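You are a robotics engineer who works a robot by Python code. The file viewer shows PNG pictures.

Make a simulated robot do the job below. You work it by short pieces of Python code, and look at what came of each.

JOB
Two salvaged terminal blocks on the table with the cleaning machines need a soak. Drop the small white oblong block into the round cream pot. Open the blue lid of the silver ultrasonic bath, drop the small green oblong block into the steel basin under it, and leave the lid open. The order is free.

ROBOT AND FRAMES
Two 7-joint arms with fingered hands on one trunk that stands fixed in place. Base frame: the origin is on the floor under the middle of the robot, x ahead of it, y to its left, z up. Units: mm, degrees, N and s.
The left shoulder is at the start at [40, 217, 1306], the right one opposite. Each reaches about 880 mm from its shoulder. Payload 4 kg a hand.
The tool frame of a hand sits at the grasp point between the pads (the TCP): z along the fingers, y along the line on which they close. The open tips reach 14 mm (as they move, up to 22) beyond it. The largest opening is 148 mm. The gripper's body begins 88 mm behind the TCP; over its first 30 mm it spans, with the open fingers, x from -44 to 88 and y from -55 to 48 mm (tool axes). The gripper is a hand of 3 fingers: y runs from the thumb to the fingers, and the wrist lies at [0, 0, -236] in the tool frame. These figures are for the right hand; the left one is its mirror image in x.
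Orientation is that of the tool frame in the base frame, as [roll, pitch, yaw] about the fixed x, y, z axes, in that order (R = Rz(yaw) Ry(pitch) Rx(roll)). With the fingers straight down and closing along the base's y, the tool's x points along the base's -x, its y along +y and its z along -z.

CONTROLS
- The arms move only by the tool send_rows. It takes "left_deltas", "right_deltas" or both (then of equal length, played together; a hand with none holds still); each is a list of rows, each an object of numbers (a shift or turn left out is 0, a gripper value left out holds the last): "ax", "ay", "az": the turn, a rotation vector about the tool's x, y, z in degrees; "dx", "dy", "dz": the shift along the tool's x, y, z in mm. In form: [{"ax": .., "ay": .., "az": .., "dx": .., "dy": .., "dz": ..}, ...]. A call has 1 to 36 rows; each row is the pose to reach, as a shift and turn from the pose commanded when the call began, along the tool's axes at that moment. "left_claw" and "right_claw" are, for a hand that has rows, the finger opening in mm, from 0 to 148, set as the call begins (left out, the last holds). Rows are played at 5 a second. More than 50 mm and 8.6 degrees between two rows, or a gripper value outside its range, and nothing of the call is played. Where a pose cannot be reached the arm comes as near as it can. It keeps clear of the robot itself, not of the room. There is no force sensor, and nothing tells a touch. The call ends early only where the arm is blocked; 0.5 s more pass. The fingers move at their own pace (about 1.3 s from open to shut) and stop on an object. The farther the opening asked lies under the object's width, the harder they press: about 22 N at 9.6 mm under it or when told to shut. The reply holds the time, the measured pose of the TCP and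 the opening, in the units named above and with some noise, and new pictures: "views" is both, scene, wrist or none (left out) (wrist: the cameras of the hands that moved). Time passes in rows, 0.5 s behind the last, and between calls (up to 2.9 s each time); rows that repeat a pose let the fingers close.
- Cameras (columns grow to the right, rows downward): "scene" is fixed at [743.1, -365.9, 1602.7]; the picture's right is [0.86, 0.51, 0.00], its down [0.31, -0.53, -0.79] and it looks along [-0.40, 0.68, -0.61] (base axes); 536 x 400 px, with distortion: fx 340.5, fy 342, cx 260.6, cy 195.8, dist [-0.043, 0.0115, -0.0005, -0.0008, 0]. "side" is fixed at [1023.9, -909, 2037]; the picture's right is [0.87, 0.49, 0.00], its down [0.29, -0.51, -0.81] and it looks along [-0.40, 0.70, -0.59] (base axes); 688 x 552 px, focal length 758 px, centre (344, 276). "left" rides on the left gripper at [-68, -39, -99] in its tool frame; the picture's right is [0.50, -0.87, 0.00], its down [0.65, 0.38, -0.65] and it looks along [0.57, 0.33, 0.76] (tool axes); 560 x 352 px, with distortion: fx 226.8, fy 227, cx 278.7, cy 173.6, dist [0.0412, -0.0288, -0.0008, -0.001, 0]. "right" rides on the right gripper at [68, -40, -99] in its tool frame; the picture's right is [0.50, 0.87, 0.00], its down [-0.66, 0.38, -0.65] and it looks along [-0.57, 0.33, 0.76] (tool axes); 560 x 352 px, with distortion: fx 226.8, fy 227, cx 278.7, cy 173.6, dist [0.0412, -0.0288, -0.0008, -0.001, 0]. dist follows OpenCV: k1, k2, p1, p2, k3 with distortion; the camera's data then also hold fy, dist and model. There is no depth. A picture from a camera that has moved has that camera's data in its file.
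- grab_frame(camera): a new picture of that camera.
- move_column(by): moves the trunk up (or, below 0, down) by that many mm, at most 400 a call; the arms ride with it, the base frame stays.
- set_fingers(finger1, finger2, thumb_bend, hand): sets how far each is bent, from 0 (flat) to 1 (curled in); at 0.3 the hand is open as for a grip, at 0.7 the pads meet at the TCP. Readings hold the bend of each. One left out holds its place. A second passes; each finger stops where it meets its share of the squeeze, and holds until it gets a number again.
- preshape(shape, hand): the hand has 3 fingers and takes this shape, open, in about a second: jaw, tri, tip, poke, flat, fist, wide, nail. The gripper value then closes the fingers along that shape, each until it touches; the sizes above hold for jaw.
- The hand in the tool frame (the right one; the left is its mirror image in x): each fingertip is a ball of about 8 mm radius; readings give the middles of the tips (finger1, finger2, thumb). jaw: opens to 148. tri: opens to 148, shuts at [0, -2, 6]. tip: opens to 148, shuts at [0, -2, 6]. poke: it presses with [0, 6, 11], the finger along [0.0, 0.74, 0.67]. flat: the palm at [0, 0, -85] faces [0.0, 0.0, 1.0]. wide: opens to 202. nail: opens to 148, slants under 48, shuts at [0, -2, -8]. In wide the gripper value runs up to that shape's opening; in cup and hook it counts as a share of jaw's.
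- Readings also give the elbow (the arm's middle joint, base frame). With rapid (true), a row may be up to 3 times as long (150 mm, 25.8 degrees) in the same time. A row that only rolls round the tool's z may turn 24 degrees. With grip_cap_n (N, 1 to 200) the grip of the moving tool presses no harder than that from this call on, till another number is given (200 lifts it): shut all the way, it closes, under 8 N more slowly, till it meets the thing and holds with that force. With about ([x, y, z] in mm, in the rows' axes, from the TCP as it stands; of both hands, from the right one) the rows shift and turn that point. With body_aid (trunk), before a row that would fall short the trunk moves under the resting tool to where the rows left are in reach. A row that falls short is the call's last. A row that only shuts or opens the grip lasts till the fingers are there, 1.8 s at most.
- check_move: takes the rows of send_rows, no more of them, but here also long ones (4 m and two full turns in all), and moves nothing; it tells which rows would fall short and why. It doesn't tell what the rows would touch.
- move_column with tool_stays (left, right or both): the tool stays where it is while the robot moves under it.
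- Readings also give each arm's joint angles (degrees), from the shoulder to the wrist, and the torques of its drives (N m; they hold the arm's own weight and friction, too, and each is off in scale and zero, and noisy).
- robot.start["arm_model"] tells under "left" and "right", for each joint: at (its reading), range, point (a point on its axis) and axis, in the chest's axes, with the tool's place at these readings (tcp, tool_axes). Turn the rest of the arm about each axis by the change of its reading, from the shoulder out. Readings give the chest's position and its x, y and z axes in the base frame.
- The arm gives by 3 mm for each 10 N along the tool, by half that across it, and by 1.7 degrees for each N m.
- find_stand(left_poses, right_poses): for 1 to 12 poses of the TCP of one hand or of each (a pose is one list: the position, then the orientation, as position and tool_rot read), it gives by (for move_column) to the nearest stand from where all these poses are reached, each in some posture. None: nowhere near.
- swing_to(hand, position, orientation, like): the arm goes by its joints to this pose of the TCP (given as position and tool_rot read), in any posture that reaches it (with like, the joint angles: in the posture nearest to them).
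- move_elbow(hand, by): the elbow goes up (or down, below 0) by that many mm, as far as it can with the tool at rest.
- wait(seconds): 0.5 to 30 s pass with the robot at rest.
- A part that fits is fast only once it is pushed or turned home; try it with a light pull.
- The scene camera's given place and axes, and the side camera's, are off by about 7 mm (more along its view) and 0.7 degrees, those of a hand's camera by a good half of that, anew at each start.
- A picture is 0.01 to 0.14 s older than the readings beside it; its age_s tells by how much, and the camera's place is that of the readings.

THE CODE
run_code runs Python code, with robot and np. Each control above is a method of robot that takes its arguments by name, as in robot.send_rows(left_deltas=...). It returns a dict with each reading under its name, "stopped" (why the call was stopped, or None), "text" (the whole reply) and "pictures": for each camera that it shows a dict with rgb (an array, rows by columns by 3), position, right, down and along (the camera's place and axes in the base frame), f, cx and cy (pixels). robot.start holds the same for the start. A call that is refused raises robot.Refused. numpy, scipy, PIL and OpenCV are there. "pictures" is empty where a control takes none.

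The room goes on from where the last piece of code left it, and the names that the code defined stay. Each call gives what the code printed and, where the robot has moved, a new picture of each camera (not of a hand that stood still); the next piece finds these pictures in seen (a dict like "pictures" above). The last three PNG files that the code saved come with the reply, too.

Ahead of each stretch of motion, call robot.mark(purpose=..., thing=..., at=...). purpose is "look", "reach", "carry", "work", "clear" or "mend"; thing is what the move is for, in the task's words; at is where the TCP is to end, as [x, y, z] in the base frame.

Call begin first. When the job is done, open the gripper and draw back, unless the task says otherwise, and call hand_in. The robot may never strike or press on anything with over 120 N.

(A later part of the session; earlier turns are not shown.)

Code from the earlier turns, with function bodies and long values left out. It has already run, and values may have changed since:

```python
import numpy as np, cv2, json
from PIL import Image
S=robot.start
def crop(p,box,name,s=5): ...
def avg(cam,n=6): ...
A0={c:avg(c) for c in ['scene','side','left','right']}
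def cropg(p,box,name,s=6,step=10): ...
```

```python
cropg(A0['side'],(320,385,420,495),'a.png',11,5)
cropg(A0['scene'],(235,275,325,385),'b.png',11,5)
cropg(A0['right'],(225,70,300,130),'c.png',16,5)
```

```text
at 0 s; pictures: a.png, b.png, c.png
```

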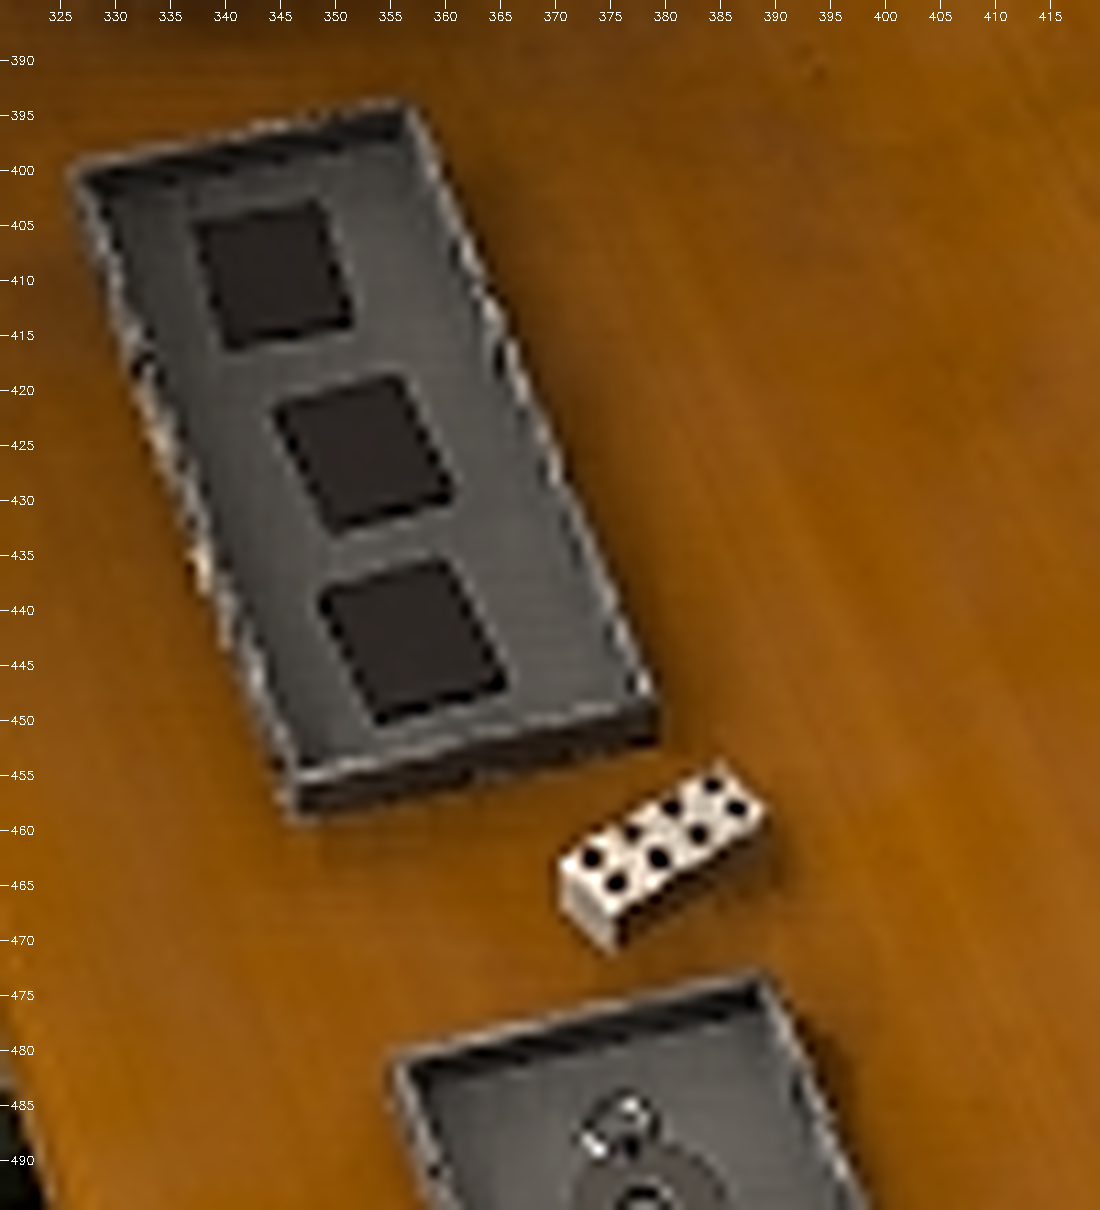

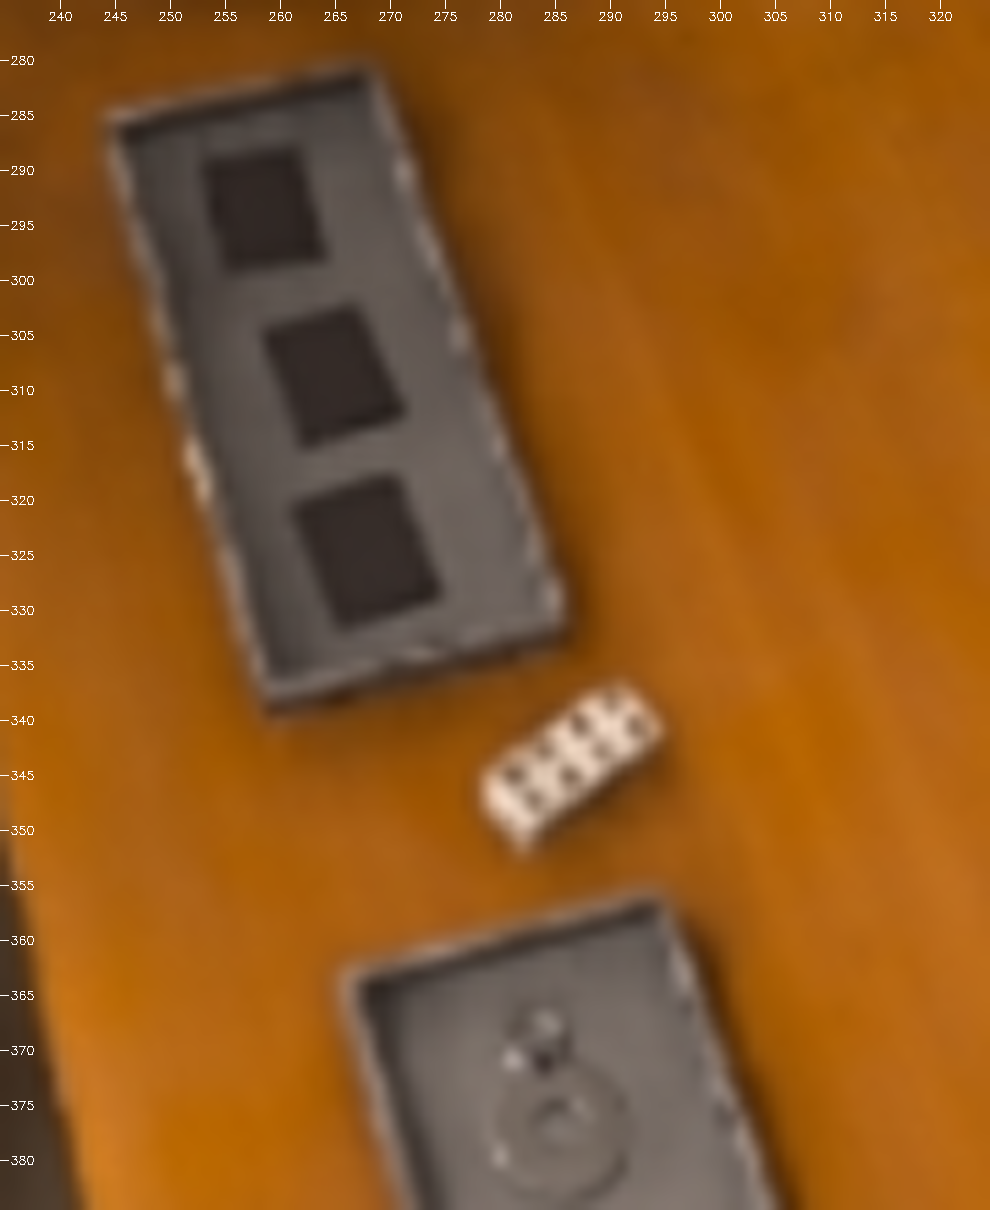

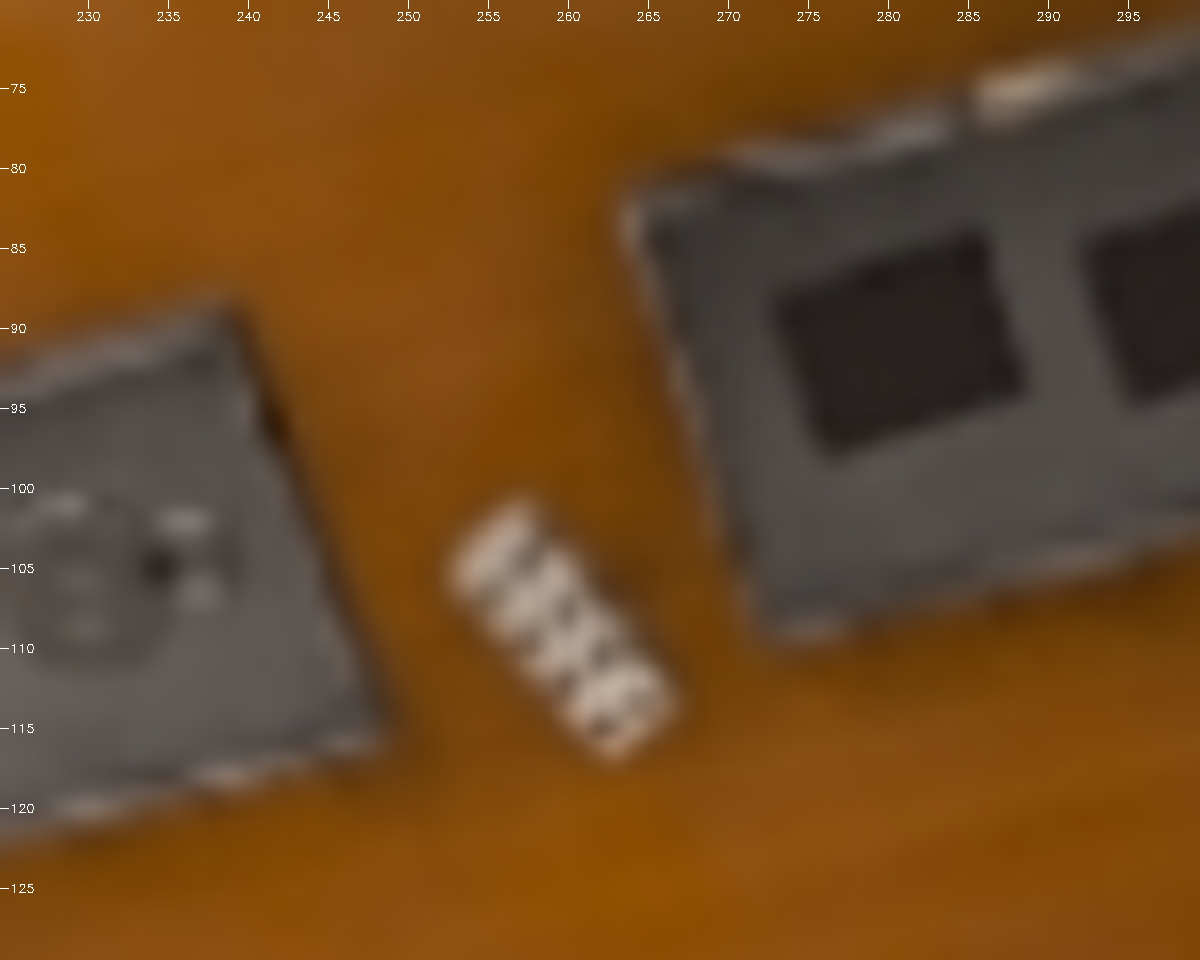

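```python
from scipy.spatial.transform import Rotation as Rot
from scipy.optimize import least_squares
def RR(rpy): return Rot.from_euler('xyz',rpy,degrees=True).as_matrix()
def camR(p):
    M=np.array([p['right'],p['down'],p['along']],float); u,s,v=np.linalg.svd(M); return u@v
def proj(p,X,d=None):
    R=camR(p); c=np.array(p['position'],float)
    X=np.atleast_2d(np.array(X,float))
    Y=(X-c)@R.T
    if d is not None:
        Y=(Y-d[:3])@Rot.from_rotvec(np.radians(d[3:6])).as_matrix()
    x=Y[:,0]/Y[:,2]; y=Y[:,1]/Y[:,2]
    k=p.get('dist',None)
    if k is not None:
        r2=x*x+y*y; f=1+k[0]*r2+k[1]*r2**2+k[4]*r2**3
        x,y=x*f+2*k[2]*x*y+k[3]*(r2+2*x*x), y*f+k[2]*(r2+2*y*y)+2*k[3]*x*y
    return np.c_[p['f']*x+p['cx'],p.get('fy',p['f'])*y+p['cy']]
def ray(p,uv,d=None):
    K=np.array([[p['f'],0,p['cx']],[0,p.get('fy',p['f']),p['cy']],[0,0,1]])
    k=np.array(p.get('dist',np.zeros(5)),float)
    n=cv2.undistortPointsIter(np.array([[uv]],float),K,k,None,None,(3,100,1e-9))[0,0]
    v=np.array([n[0],n[1],1.]); o=np.zeros(3)
    if d is not None:
        v=Rot.from_rotvec(np.radians(d[3:6])).as_matrix()@v; o=np.array(d[:3])
    R=camR(p); v=R.T@v
    return np.array(p['position'])+R.T@o, v/np.linalg.norm(v)
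def onz(p,uv,z,d=None):
    o,v=ray(p,uv,d); return o+v*(z-o[2])/v[2]
def tri(rs):
    A=np.zeros((3,3));b=np.zeros(3)
    for o,v in rs:
        M=np.eye(3)-np.outer(v,v);A+=M;b+=M@o
    return np.linalg.solve(A,b)
C={'sA':('side',355,200,10),'cA':('scene',268,135,13),'lA':('left',65,25,8),'sB':('side',270,262,9),'cB':('scene',205,178,12),'lB':('left',225,70,12),
'sC':('side',320,385,11),'cC':('scene',235,275,11),'rC':('right',225,70,16),'rA':('right',160,30,6),'rB':('right',340,0,6),'l0':('left',60,0,5)}
VIEW={k:(k,A0[k]) for k in A0}
raw={
'lidFL':dict(sA=(229,196),cA=(218,175),lA=(877,1057)),
'lidFR':dict(sA=(415,487),cA=(397,432),lA=(848,582)),
'lidBR':dict(sA=(972,392),cA=(912,352),lA=(118,412)),
'lidBL':dict(sA=(775,117),cA=(708,106),rB=(1228,1172)),
'footR':dict(sA=(424,370),cA=(403,325),lA=(762,748),rB=(1110,997)),
'footL':dict(sA=(364,272),cA=(347,238),lA=(778,912),rB=(1245,972)),
'barR':dict(sA=(432,268),cA=(412,228),lA=(714,797),rB=(1165,1045)),
'barL':dict(sA=(367,158),cA=(348,135),lA=(733,980)),
'bathFR':dict(sA=(372,800),cA=(350,725),lA=(1000,368)),
'bathFL':dict(sA=(130,365),cA=(130,330),lA=(1000,1015)),
'bathBR':dict(sA=(1068,690),cA=(992,628),lA=(182,158)),
'spot1':dict(sB=(311,516),cB=(322,489),lB=(825,212),rB=(817,189)),
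'spot2':dict(sB=(706,288),cB=(701,269),lB=(135,380),rB=(948,513)),
'spot3':dict(sB=(607,67),cB=(620,64),lB=(66,819),rB=(1222,447)),
'gear1':dict(sB=(334,396),cB=(351,372),lB=(692,397),rB=(946,213)),
'gear2':dict(sB=(296,285),cB=(320,266),lB=(625,612),rB=(1101,180)),
'gear3':dict(sB=(238,185),cB=(271,169),lB=(596,811),rB=(1245,137)),
'green':dict(sB=(560,364),cB=(565,345),lB=(410,305),rB=(885,405)),
'sq1':dict(sC=(274,275),cC=(263,209),rA=(964,303)),
'sq2':dict(sC=(363,453),cC=(333,376),rA=(843,349)),
'sq3':dict(sC=(413,643),cC=(367,553),rC=(900,345)),
'white':dict(sC=(665,834),cC=(576,749),rC=(568,640)),
't2a':dict(sC=(655,700),cC=(563,620),rC=(770,640)),
't2b':dict(sC=(293,782),cC=(266,692),rC=(628,200)),
't3a':dict(sC=(768,975),cC=(665,895),rC=(385,742)),
't3b':dict(sC=(395,1060),cC=(345,972),rC=(230,300)),
'yelFL':dict(sA=(508,935),cA=(490,865),l0=(625,112)),
}
OBS=[]
def addobs(name,d):
    for k,(X,Y) in d.items():
        v,x0,y0,s=C[k]; OBS.append((name,v,np.array([x0+X/s-0.5,y0+Y/s-0.5])))
for n,d in raw.items(): addobs(n,d)
KNOWN={}
cams=['scene','side','left','right']
def BA(verbose=True,table=('spot1','spot2','spot3')):
    names=sorted({o[0] for o in OBS if o[0] not in KNOWN},key=lambda n:[o[0] for o in OBS].index(n))
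    X0=[tri([ray(VIEW[v][1],uv) for n,v,uv in OBS if n==m]) for m in names]
    sig={'scene':[4,4,7,.45,.45,.45],'side':[4,4,7,.45,.45,.45],'left':[2.5,2.5,3.5,.3,.3,.3],'right':[2.5,2.5,3.5,.3,.3,.3]}
    def f(x):
        D={c:x[6*i:6*i+6] for i,c in enumerate(cams)}; X=dict(zip(names,x[24:].reshape(-1,3))); X.update(KNOWN)
        r=[D[c]/sig[c] for c in cams]
        for n,v,uv in OBS:
            r.append((proj(VIEW[v][1],X[n],D[VIEW[v][0]])[0]-uv)/0.5)
        zs=np.array([X[t][2] for t in table]); r.append((zs-zs.mean())/0.3)
        return np.concatenate(r)
    s=least_squares(f,np.r_[np.zeros(24),np.ravel(X0)],loss='soft_l1')
    x=s.x; D={c:x[6*i:6*i+6] for i,c in enumerate(cams)}; X=dict(zip(names,x[24:].reshape(-1,3)))
    cov=np.linalg.inv(s.jac.T@s.jac); sd=np.sqrt(np.diag(cov))[24:].reshape(-1,3)
    XX=dict(X);XX.update(KNOWN)
    if verbose:
        for c in cams: print(c,D[c].round(2))
        for i,n in enumerate(list(XX)):
            print(n,np.round(XX[n],1),sd[i].round(1) if i<len(sd) else '',[ (v,float(np.linalg.norm(proj(VIEW[v][1],XX[n],D[VIEW[v][0]])[0]-uv).round(1))) for m,v,uv in OBS if m==n])
    return D,X
D,X=BA()
def tips(S,h): return np.array(S[h+'_position'])+np.array(S[h+'_fingertips'])@RR(S[h+'_tool_rot']).T
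def overlay(p,pts,box,name,s=6,d=None,lines=[]):
    cropg(p,box,name,s,10); im=np.array(Image.open(name))
    T=lambda uv:(int(round((uv[0]-box[0]+.5)*s)),int(round((uv[1]-box[1]+.5)*s)))
    if len(pts):
        for uv in proj(p,pts,d): cv2.circle(im,T(uv),3,(255,0,0),-1)
    for L in lines:
        uv=proj(p,L,d)
        for a,b in zip(uv[:-1],uv[1:]): cv2.line(im,T(a),T(b),(0,255,255),1,cv2.LINE_AA)
    Image.fromarray(im).save(name)
tp=np.r_[tips(S,'left'),tips(S,'right')]
overlay(A0['side'],tp,(235,120,405,305),'a.png',6,D['side'])
overlay(A0['scene'],tp,(140,50,310,220),'b.png',6,D['scene'])
```

```text
scene [-0.86 -0.15  2.59  0.08  0.27 -0.19]
side [ 0.82  0.18 -2.39  0.05  0.21 -0.48]
left [ 0.5   0.58 -4.3  -0.09  0.09  0.24]
right [ 0.68 -0.79  3.11  0.17 -0.05 -0.18]
lidFL [227.5 699.7 927. ] [4.6 7.1 6.8] [('side', 0.2), ('scene', 0.2), ('left', 0.0)]
lidFR [335.3 596.2 927. ] [3.7 5.  5.6] [('side', 0.5), ('scene', 0.4), ('left', 0.6)]
lidBR [446.2 707.4 930.1] [3.7 5.5 5.5] [('side', 0.3), ('scene', 0.0), ('left', 0.2)]
lidBL [337.8 822.9 922.7] [4.  7.1 5.9] [('side', 0.1), ('scene', 0.2), ('right', 0.0)]
footR [314.7 646.7 929.8] [3.7 5.2 5.5] [('side', 0.5), ('scene', 0.2), ('left', 0.1), ('right', 0.4)]
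footL [278.7 682.1 930. ] [4.  6.  5.9] [('side', 0.4), ('scene', 0.3), ('left', 0.4), ('right', 0.5)]
barR [316.2 643.8 961.9] [3.6 5.1 5.2] [('side', 0.3), ('scene', 0.2), ('left', 0.2), ('right', 0.4)]
barL [277.9 680.7 964.8] [4.1 6.5 6.3] [('side', 0.2), ('scene', 0.3), ('left', 0.1)]
bathFR [346.6 560.9 852.4] [3.7 4.8 5.8] [('side', 0.4), ('scene', 0.4), ('left', 0.4)]
bathFL [192.  713.7 852.2] [5.  7.4 7.3] [('side', 0.3), ('scene', 0.1), ('left', 0.1)]
bathBR [484.9 702.9 850.2] [3.8 5.6 5.7] [('side', 0.1), ('scene', 0.1), ('left', 0.0)]
spot1 [173.9 395.7 763. ] [4.2 4.1 6.2] [('side', 0.1), ('scene', 0.3), ('left', 0.2), ('right', 0.2)]
spot2 [218.9 551.8 763. ] [4.3 5.1 6.2] [('side', 0.3), ('scene', 0.3), ('left', 0.4), ('right', 3.0)]
spot3 [135.3 636.3 763. ] [4.7 5.6 6.2] [('side', 0.1), ('scene', 0.1), ('left', 0.3), ('right', 0.2)]
gear1 [154.2 440.6 769.3] [4.3 4.4 6.4] [('side', 0.1), ('scene', 0.2), ('left', 0.2), ('right', 0.2)]
gear2 [114.7 481.4 768.8] [4.7 4.9 6.7] [('side', 0.2), ('scene', 0.1), ('left', 0.3), ('right', 0.2)]
gear3 [ 71.6 515.6 769.4] [5.  5.2 6.9] [('side', 0.1), ('scene', 0.1), ('left', 0.0), ('right', 0.1)]
green [206.4 484.1 773. ] [4.1 4.6 6.2] [('side', 0.1), ('scene', 0.1), ('left', 0.3), ('right', 0.1)]
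sq1 [431.6 157.9 770.1] [3.2 3.3 5.1] [('side', 0.1), ('scene', 0.2), ('right', 0.2)]
sq2 [472.3 124.1 770.1] [3.2 3.3 5. ] [('side', 0.2), ('scene', 0.1), ('right', 0.1)]
sq3 [504.6  86.  769. ] [3.3 3.3 5. ] [('side', 0.1), ('scene', 0.1), ('right', 0.2)]
white [573.2  61.7 777.4] [3.3 3.3 4.9] [('side', 0.1), ('scene', 0.2), ('right', 0.1)]
t2a [555.9  90.6 776.9] [3.3 3.3 4.9] [('side', 0.1), ('scene', 0.3), ('right', 0.2)]
t2b [504.4  37.3 777. ] [3.2 3.2 4.8] [('side', 0.1), ('scene', 0.2), ('right', 0.1)]
t3a [605.9  42.3 776.1] [3.3 3.4 5. ] [('side', 0.3), ('scene', 0.3), ('right', 0.3)]
t3b [552.3  -9.2 773.3] [3.4 3.3 4.9] [('side', 0.3), ('scene', 0.1), ('right', 0.6)]
yelFL [414.3 499.5 873.3] [3.5 4.1 5.3] [('side', 0.1), ('scene', 0.1), ('left', 0.0)]
at 0 s; pictures: a.png, b.png
```

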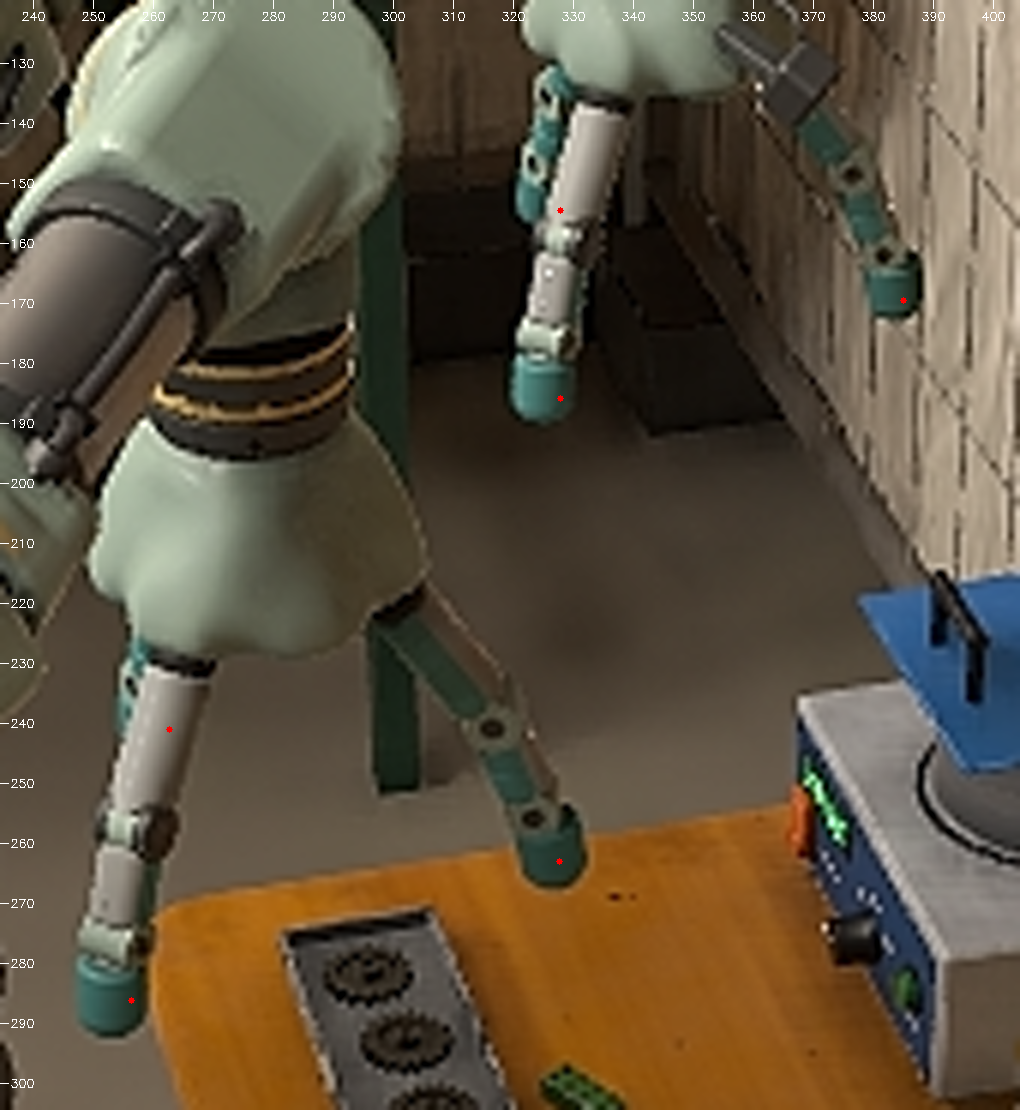

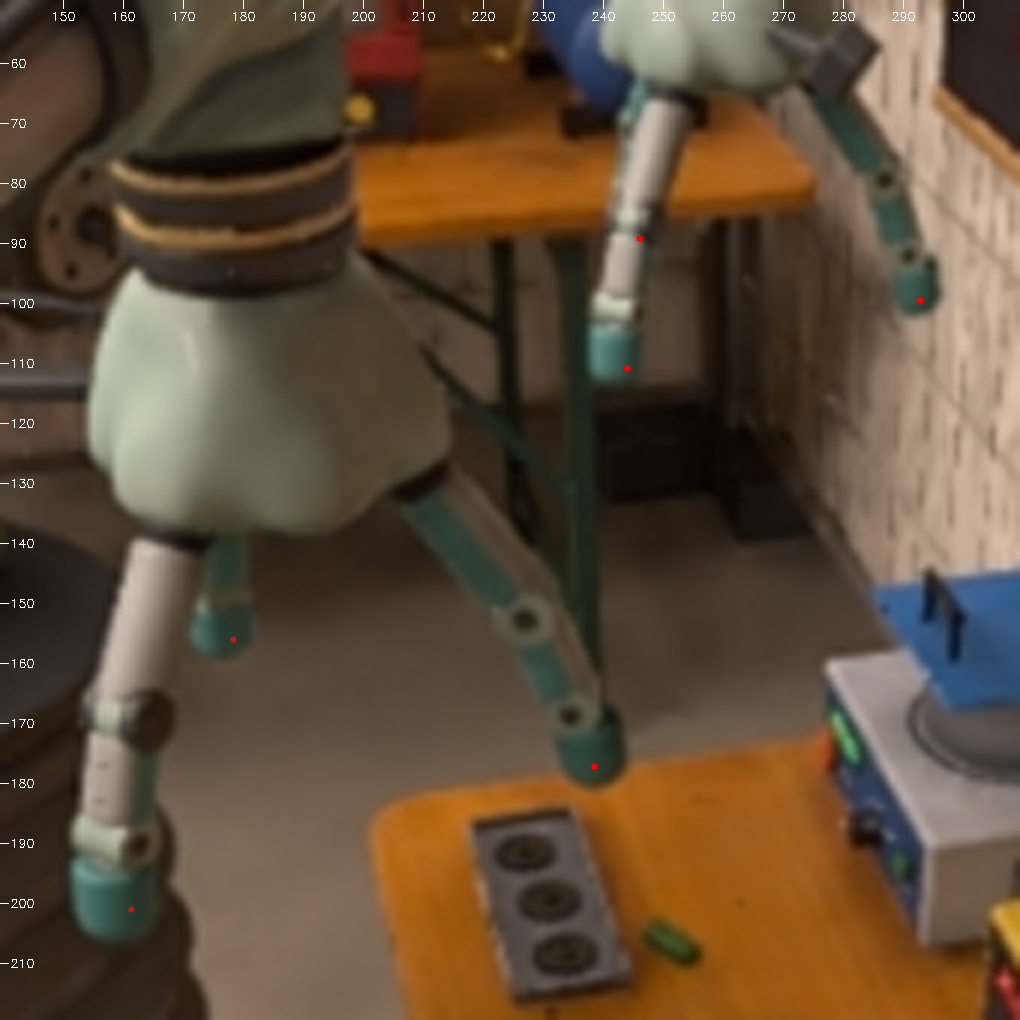

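```python
OBS[:]=[o for o in OBS if not (o[0]=='spot2' and o[1]=='right')]
C['sT']=('side',235,120,6); C['cT']=('scene',140,50,6)
tl,tr=tips(S,'left'),tips(S,'right')
# midpoints between opposite tips cancel the inward offset of the pads
KNOWN['mL']=(tl[0]+tl[2])/2; KNOWN['mR']=(tr[1]+tr[2])/2
addobs('mL',dict(sT=((543+894)/2,(397+295)/2),cT=((614+917)/2,(362+294)/2)))
addobs('mR',dict(sT=((110+553)/2,(1005+859)/2),cT=((115+591)/2,(906+757)/2)))
D,X=BA()
def ortho(p,d,c,half,z,s):
    g=np.arange(-half,half,1/s)
    xx,yy=np.meshgrid(c[0]+g,c[1]-g)
    uv=proj(p,np.c_[xx.ravel(),yy.ravel(),np.full(xx.size,z)],d).astype(np.float32).reshape(*xx.shape,2)
    im=cv2.remap(p['rgb'],uv[...,0],uv[...,1],cv2.INTER_CUBIC).copy()
    st=10 if half<=80 else 50
    for x in range(int((c[0]-half)//st+1)*st,int(c[0]+half),st):
        U=int((x-c[0]+half)*s); cv2.line(im,(U,0),(U,6),(255,255,255)); cv2.putText(im,str(x),(U-12,18),0,0.35,(255,255,255))
    for y in range(int((c[1]-half)//st+1)*st,int(c[1]+half),st):
        V=int((c[1]+half-y)*s); cv2.line(im,(0,V),(6,V),(255,255,255)); cv2.putText(im,str(y),(8,V+4),0,0.35,(255,255,255))
    return im
Image.fromarray(np.hstack([ortho(A0[k],D[k],X['white'],60,X['white'][2],5) for k in ['side','right']])).save('a.png')
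Image.fromarray(np.hstack([ortho(A0[k],D[k],X['green'],60,X['green'][2],5) for k in ['side','left']])).save('b.png')
Image.fromarray(np.hstack([ortho(A0[k],D[k],(400,500),450,765,0.8) for k in ['side','left']])).save('c.png')
```

```text
scene [ 2.89  0.75  5.96  0.11  0.37 -0.12]
side [ 3.6  -1.6   1.17 -0.01  0.3  -0.39]
left [-1.66 -0.78 -6.32  0.08 -0.13  0.34]
right [ 1.    0.39  8.41  0.02 -0.06 -0.01]
lidFL [233.7 700.8 927.3] [3.7 7.1 5.7] [('side', 0.2), ('scene', 0.2), ('left', 0.1)]
lidFR [341.1 597.2 927.5] [2.5 5.1 4.3] [('side', 0.5), ('scene', 0.4), ('left', 0.7)]
lidBR [452.3 707.7 930.9] [2.2 5.6 4.3] [('side', 0.3), ('scene', 0.1), ('left', 0.1)]
lidBL [343.8 824.2 922.8] [2.8 7.1 4.7] [('side', 0.1), ('scene', 0.2), ('right', 0.1)]
footR [320.5 647.8 930.1] [2.5 5.1 4.2] [('side', 0.4), ('scene', 0.2), ('left', 0.1), ('right', 0.4)]
footL [284.6 683.3 930.1] [2.8 5.9 4.8] [('side', 0.4), ('scene', 0.3), ('left', 0.4), ('right', 0.6)]
barR [321.9 645.2 961.9] [2.4 5.1 4. ] [('side', 0.3), ('scene', 0.2), ('left', 0.2), ('right', 0.4)]
barL [283.7 682.2 964.7] [3.1 6.4 5.2] [('side', 0.3), ('scene', 0.3), ('left', 0.1)]
bathFR [352.5 561.5 853.6] [2.5 4.9 4.6] [('side', 0.3), ('scene', 0.4), ('left', 0.4)]
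bathFL [198.8 714.3 853.1] [4.  7.4 6.2] [('side', 0.3), ('scene', 0.1), ('left', 0.1)]
bathBR [491.1 702.6 851.7] [2.2 5.7 4.6] [('side', 0.2), ('scene', 0.2), ('left', 0.2)]
spot1 [180.1 397.3 764.4] [3.1 4.2 5. ] [('side', 0.1), ('scene', 0.3), ('left', 0.1), ('right', 0.1)]
spot2 [225.8 551.6 764.4] [3.1 5.1 5. ] [('side', 0.1), ('scene', 0.2), ('left', 0.0)]
spot3 [142.2 637.2 764.4] [3.5 5.7 5. ] [('side', 0.1), ('scene', 0.1), ('left', 0.2), ('right', 0.1)]
gear1 [160.7 441.9 771.1] [3.2 4.5 5.2] [('side', 0.1), ('scene', 0.2), ('left', 0.2), ('right', 0.1)]
gear2 [121.5 482.5 770.6] [3.6 5.  5.5] [('side', 0.1), ('scene', 0.1), ('left', 0.3), ('right', 0.2)]
gear3 [ 78.7 516.7 771.2] [4.  5.3 5.6] [('side', 0.1), ('scene', 0.1), ('left', 0.0), ('right', 0.0)]
green [212.7 485.2 774.6] [3.  4.7 5.1] [('side', 0.2), ('scene', 0.2), ('left', 0.3), ('right', 0.0)]
sq1 [435.8 160.9 770.4] [2.2 3.  4.2] [('side', 0.1), ('scene', 0.2), ('right', 0.2)]
sq2 [476.2 127.2 770.2] [2.2 2.9 4.2] [('side', 0.2), ('scene', 0.2), ('right', 0.1)]
sq3 [508.4  89.2 769. ] [2.2 2.8 4.2] [('side', 0.1), ('scene', 0.1), ('right', 0.2)]
white [576.7  64.9 777.2] [2.2 2.9 4.3] [('side', 0.0), ('scene', 0.2), ('right', 0.1)]
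t2a [559.5  93.6 776.8] [2.2 2.9 4.3] [('side', 0.1), ('scene', 0.3), ('right', 0.2)]
t2b [508.   40.6 776.9] [2.2 2.7 4.1] [('side', 0.1), ('scene', 0.2), ('right', 0.1)]
t3a [609.3  45.5 775.8] [2.2 2.9 4.4] [('side', 0.3), ('scene', 0.3), ('right', 0.2)]
t3b [555.6  -5.7 773. ] [2.3 2.7 4.3] [('side', 0.3), ('scene', 0.1), ('right', 0.5)]
yelFL [419.9 500.  874.5] [2.2 4.3 4.1] [('side', 0.1), ('scene', 0.1), ('left', 0.0)]
mL [ 352.   343.1 1260.5]  [('side', 0.2), ('scene', 0.2)]
mR [ 418.2  -11.2 1253. ]  [('side', 0.3), ('scene', 0.2)]
at 0 s; pictures: a.png, b.png, c.png
```

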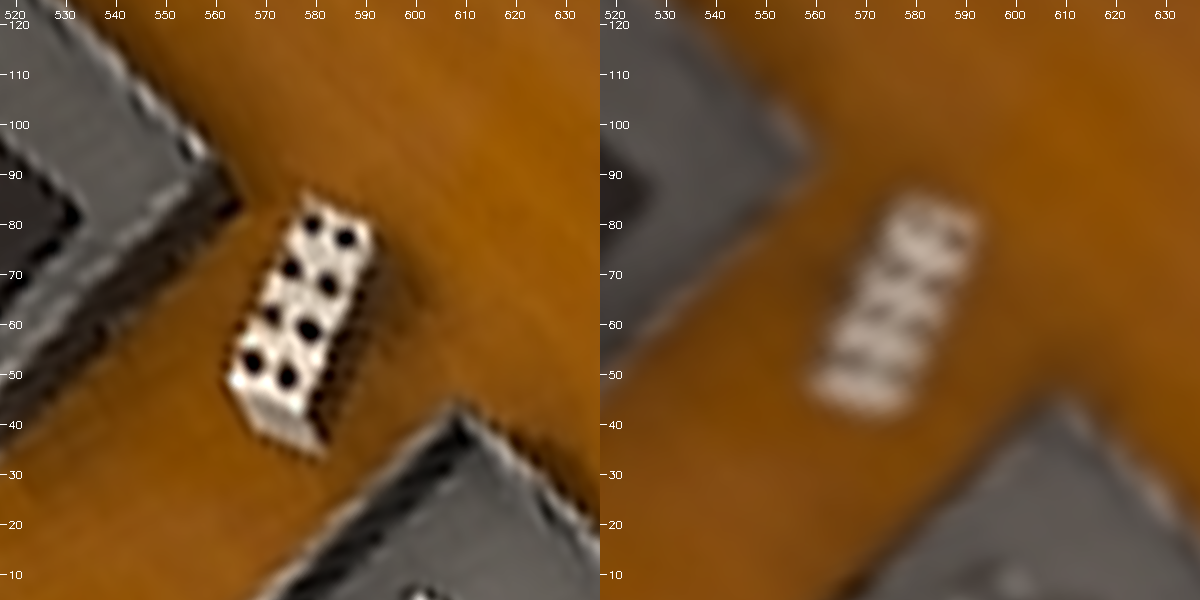

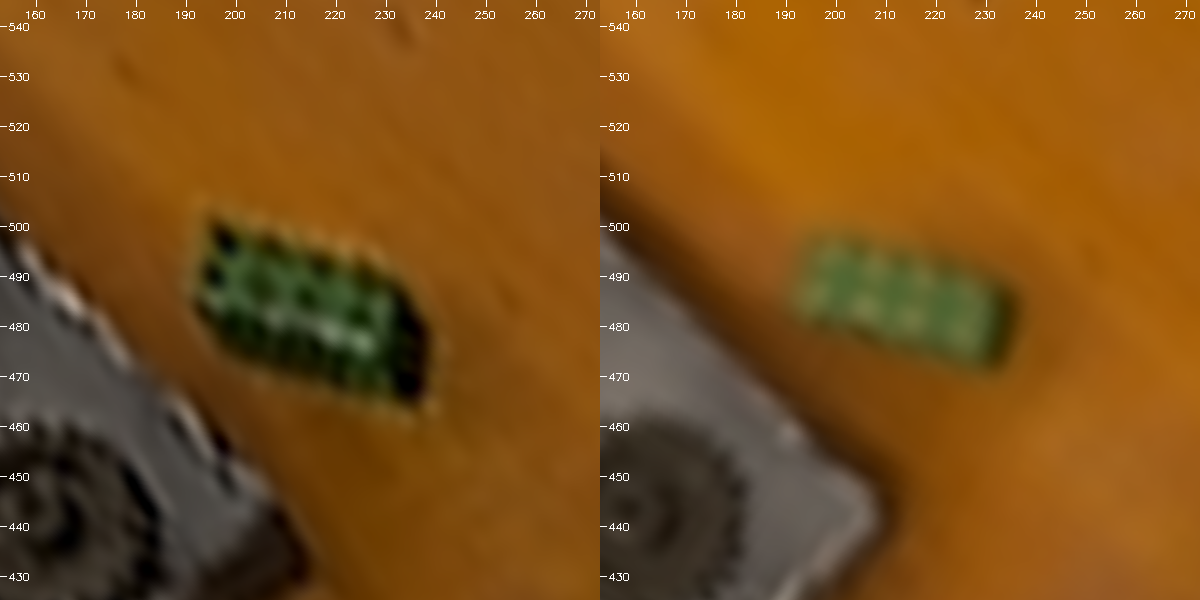

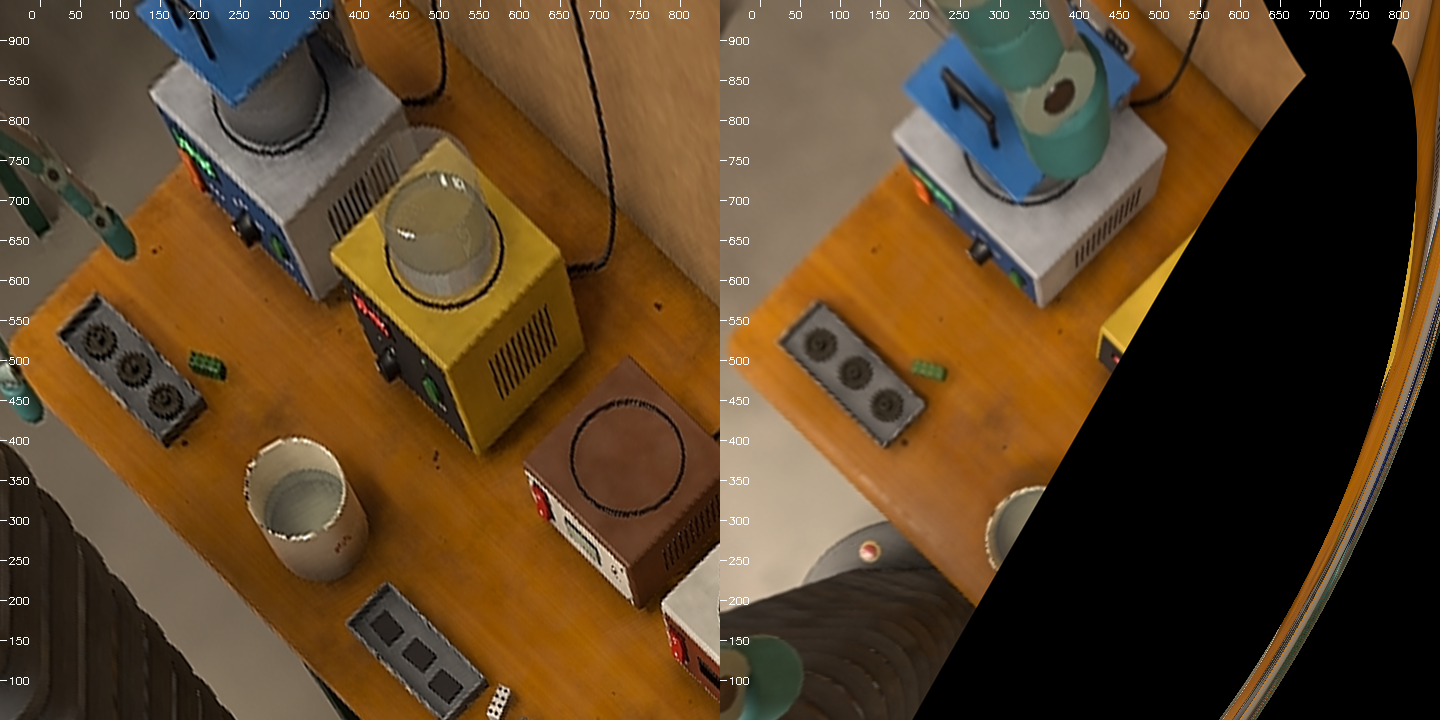

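```python
C['s1']=('side',-0.5,-0.5,1); C['c1']=('scene',-0.5,-0.5,1)
addobs('knR',dict(sA=(952,325),cA=(890,300),lA=(125,563)))
addobs('knL',dict(sA=(855,190),cA=(790,178),lA=(195,808),rB=(1120,1204)))
D,X=BA(False)
print(X['knR'],X['knL'])
def fitcircle(obs,x0):
    def f(x):
        r=[]
        for k,pts in obs.items():
            v,a,b,s=C[k]
            for (U,V) in pts:
                P=onz(VIEW[v][1],(a+U/s-.5,b+V/s-.5),x[2],D[VIEW[v][0]]); r.append(np.hypot(*(P[:2]-x[:2]))-x[3])
        return r
    s=least_squares(f,x0); return s.x,np.std(s.fun)
print('pot',fitcircle({'sB':[(620,644),(400,790),(845,790),(570,935),(770,682),(470,690),(800,878),(460,892)],'cB':[(610,638),(378,800),(830,800),(600,967),(770,700),(450,680),(760,915),(450,925)],'rB':[(345,327),(135,520),(250,648),(440,360),(200,390),(400,580)],'l0':[(1230,118),(1100,20),(1350,50)]},[340,290,830,55]))
print('ring',fitcircle({'sA':[(335,500),(590,650),(810,510),(420,605),(740,605)],'cA':[(308,455),(560,588),(750,480),(400,555)],'lA':[(610,432),(780,505),(900,720),(875,812)]},[345,700,853,60]))
for n,(a,b) in dict(plug1=((502,144),(378,91)),plug2=((557,200),(430,129)),duct=((490,103),(367,63)),sign=((529,82),(409,31))).items():
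    print(n,tri([ray(A0['side'],a,D['side']),ray(A0['scene'],b,D['scene'])]))
cropg(A0['side'],(430,0,688,200),'a.png',5)
cropg(A0['scene'],(330,0,536,160),'b.png',5)
```

```text
[431.09753654 748.62346963 922.41503486] [381.79521601 795.16596178 925.678657  ]
pot (array([352.01293742, 280.72196509, 825.4362923 ,  58.82261173]), np.float64(0.9883424881217783))
ring (array([341.98982757, 702.88302341, 859.33660729,  66.035014  ]), np.float64(1.2175192101328325))
plug1 [ 519.29133804  820.33473066 1176.15532067]
plug2 [ 720.31831931  627.21175439 1169.61672825]
duct [ 439.59530302  927.38011706 1229.88807872]
sign [ 589.65330897  714.28844769 1392.63113467]
at 0 s; pictures: a.png, b.png
```

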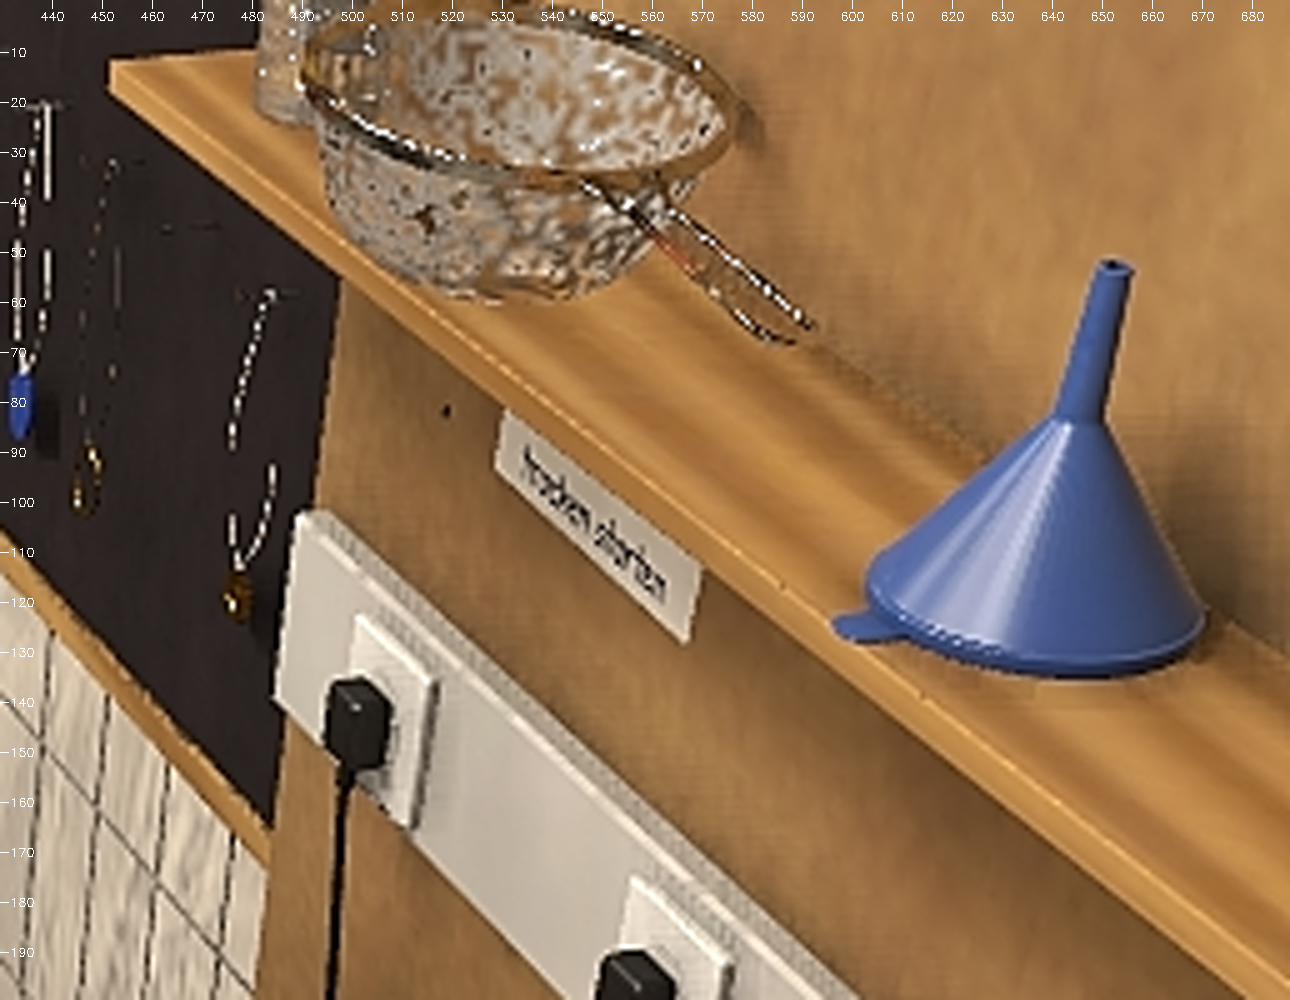

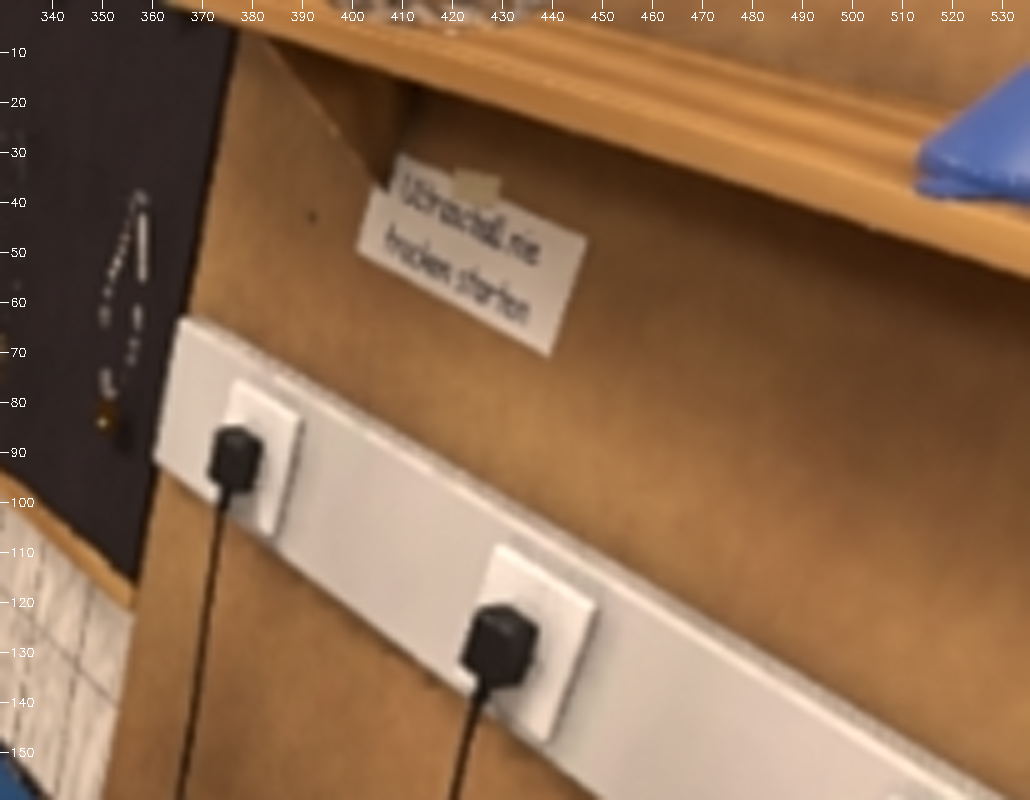

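```python
cropg(A0['right'],(380,200,560,352),'a.png',7)
for k in ['right','left']:
    print(k,proj(A0[k],[[519,820,1176],[720,627,1170],[560,880,1160],[760,680,1150]],D[k]))
cropg(A0['left'],(0,0,120,352),'b.png',3)
```

```text
right [[545.01192594 315.28247436]
 [423.30122276 328.8049914 ]
 [533.96955119 318.05739671]
 [420.15659318 327.41253621]]
left [[-1.67832375e+01  1.61098611e+02]
 [ 1.51835961e+05  8.13076125e+04]
 [ 8.34867612e+01  1.60986552e+02]
 [ 1.44118036e+05  7.24131085e+04]]
at 0 s; pictures: a.png, b.png
```

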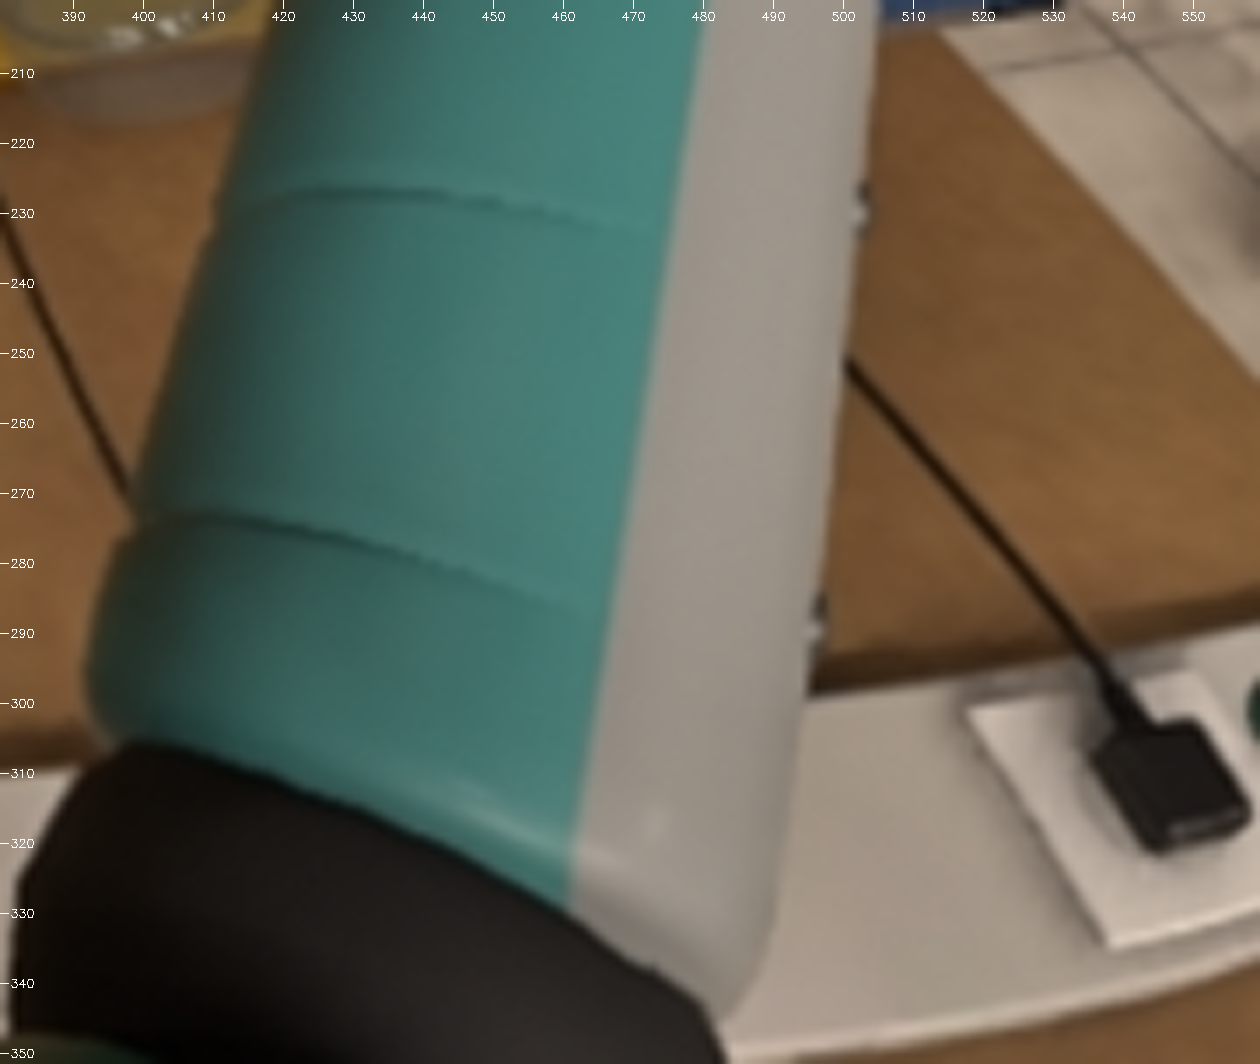

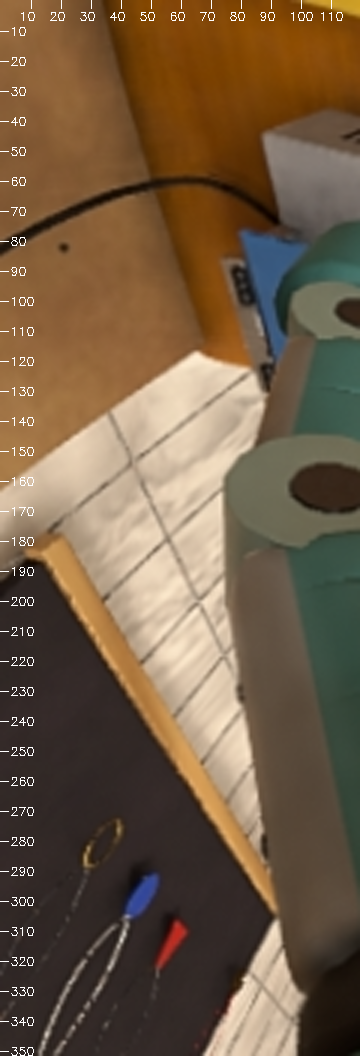

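```python
C['rP']=('right',380,200,7); C['sP']=('side',430,0,5); C['cP']=('scene',330,0,5)
addobs('plug',dict(rP=(1185,778),sP=(343,725),cP=(226,460)))
addobs('plateTR',dict(rP=(1110,945),sP=(430,681),cP=(298,419)))
addobs('plateBR',dict(rP=(968,710),sP=(412,828),cP=(273,535)))
D,X=BA(False)
dirs=[X['bathFL']-X['bathFR'],X['lidFL']-X['lidFR'],X['lidBL']-X['lidBR'],X['barL']-X['barR'],X['footL']-X['footR'],X['knL']-X['knR']]
print([np.degrees(np.arctan2(d[1],d[0])).round(1) for d in dirs])
print([np.degrees(np.arctan2(d[1],d[0])).round(1) for d in [X['bathBR']-X['bathFR'],X['lidBR']-X['lidFR'],X['lidBL']-X['lidFL']]])
al=np.radians(45.6); eu=np.array([np.cos(al),np.sin(al),0]); et=np.array([-np.sin(al),np.cos(al),0]); ez=np.array([0,0,1.])
H=(X['knL']+X['knR'])/2; print('H',H)
def loc(P): return np.array([(P-H)@eu,(P-H)@et,P[2]])
for n in ['lidFL','lidFR','lidBR','lidBL','footR','footL','barR','barL','knR','knL','bathFR','bathFL','bathBR','plug','plateTR','plateBR','green','yelFL']: print(n,loc(X[n]).round(1))
print('ring',loc(np.array([342,703,859.])))
print('wall',loc(onz(A0['left'],(66,117),765,D['left'])),loc(onz(A0['left'],(35,0),765,D['left'])))
AM=S['arm_model']
def chest(S):
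    return np.array(S['chest position']),np.array(S['chest axes']).T
def fk(h,q,cp,cR=np.eye(3)):
    m=AM[h]; R=np.eye(3); t=np.zeros(3); pts=[]
    for i in range(7):
        p=np.array(m['point'][i]); a=np.array(m['axis'][i]); a=a/np.linalg.norm(a)
        pts.append(R@p+t)
        Ri=Rot.from_rotvec(a*np.radians(q[i]-m['at'][i])).as_matrix()
        t=R@(p-Ri@p)+t; R=R@Ri
    return cp+cR@(R@np.array(m['tcp'])+t), cR@R@np.array(m['tool_axes']).T, [cp+cR@p for p in pts]
for h in ['left','right']:
    p,R,pts=fk(h,S[h+'_joint angles'],*chest(S)); print(p,S[h+'_position'],np.round(pts,0))
```

```text
[np.float64(135.3), np.float64(136.2), np.float64(133.1), np.float64(135.9), np.float64(135.4), np.float64(136.8)]
[np.float64(45.7), np.float64(45.0), np.float64(48.1)]
H [406.35329033 771.50384679 924.2451874 ]
lidFL [-171.9   73.   928.1]
lidFR [-170.4  -75.5  927.8]
lidBR [-13.6 -77.1 930.7]
lidBL [ -6.8  80.3 923.8]
footR [-148.9  -25.8  930.8]
footL [-148.7   24.5  930.9]
barR [-149.8  -28.6  962.6]
barL [-150.1   24.7  965.1]
knR [ 7.000e-01 -3.380e+01  9.224e+02]
knL [-7.000e-01  3.380e+01  9.261e+02]
bathFR [-188.  -108.6  853.9]
bathFL [-186.7  107.2  854.1]
bathBR [   9.9 -108.4  851.6]
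plug [ 109.7  -33.9 1169.5]
plateTR [ 130.7  -76.2 1210.6]
plateBR [ 134.2  -73.9 1128.3]
green [-340.3  -62.6  775.5]
yelFL [-184.6 -199.6  874.7]
ring [-93.96976507  -1.9509625  859.        ]
wall [175.4662889  141.67378069 765.        ] [ 160.92575845 -145.61212543  765.        ]
[ 311.91866704  361.80548287 1269.6656328 ] [316.7, 363.2, 1266.5] [[  40.  147. 1306.]
 [  40.  218. 1306.]
 [  46.  314. 1358.]
 [  89.  531. 1489.]
 [ 172.  489. 1506.]
 [ 311.  362. 1505.]
 [ 311.  362. 1450.]]
[ 377.93859835    7.85653224 1261.12577897] [382.8, 9.1, 1259.3] [[  40. -145. 1306.]
 [  40. -216. 1306.]
 [ 141. -238. 1340.]
 [ 382. -263. 1428.]
 [ 400. -176. 1457.]
 [ 378.    8. 1497.]
 [ 378.    8. 1442.]]
at 0 s; pictures: none, as the robot has not moved
```

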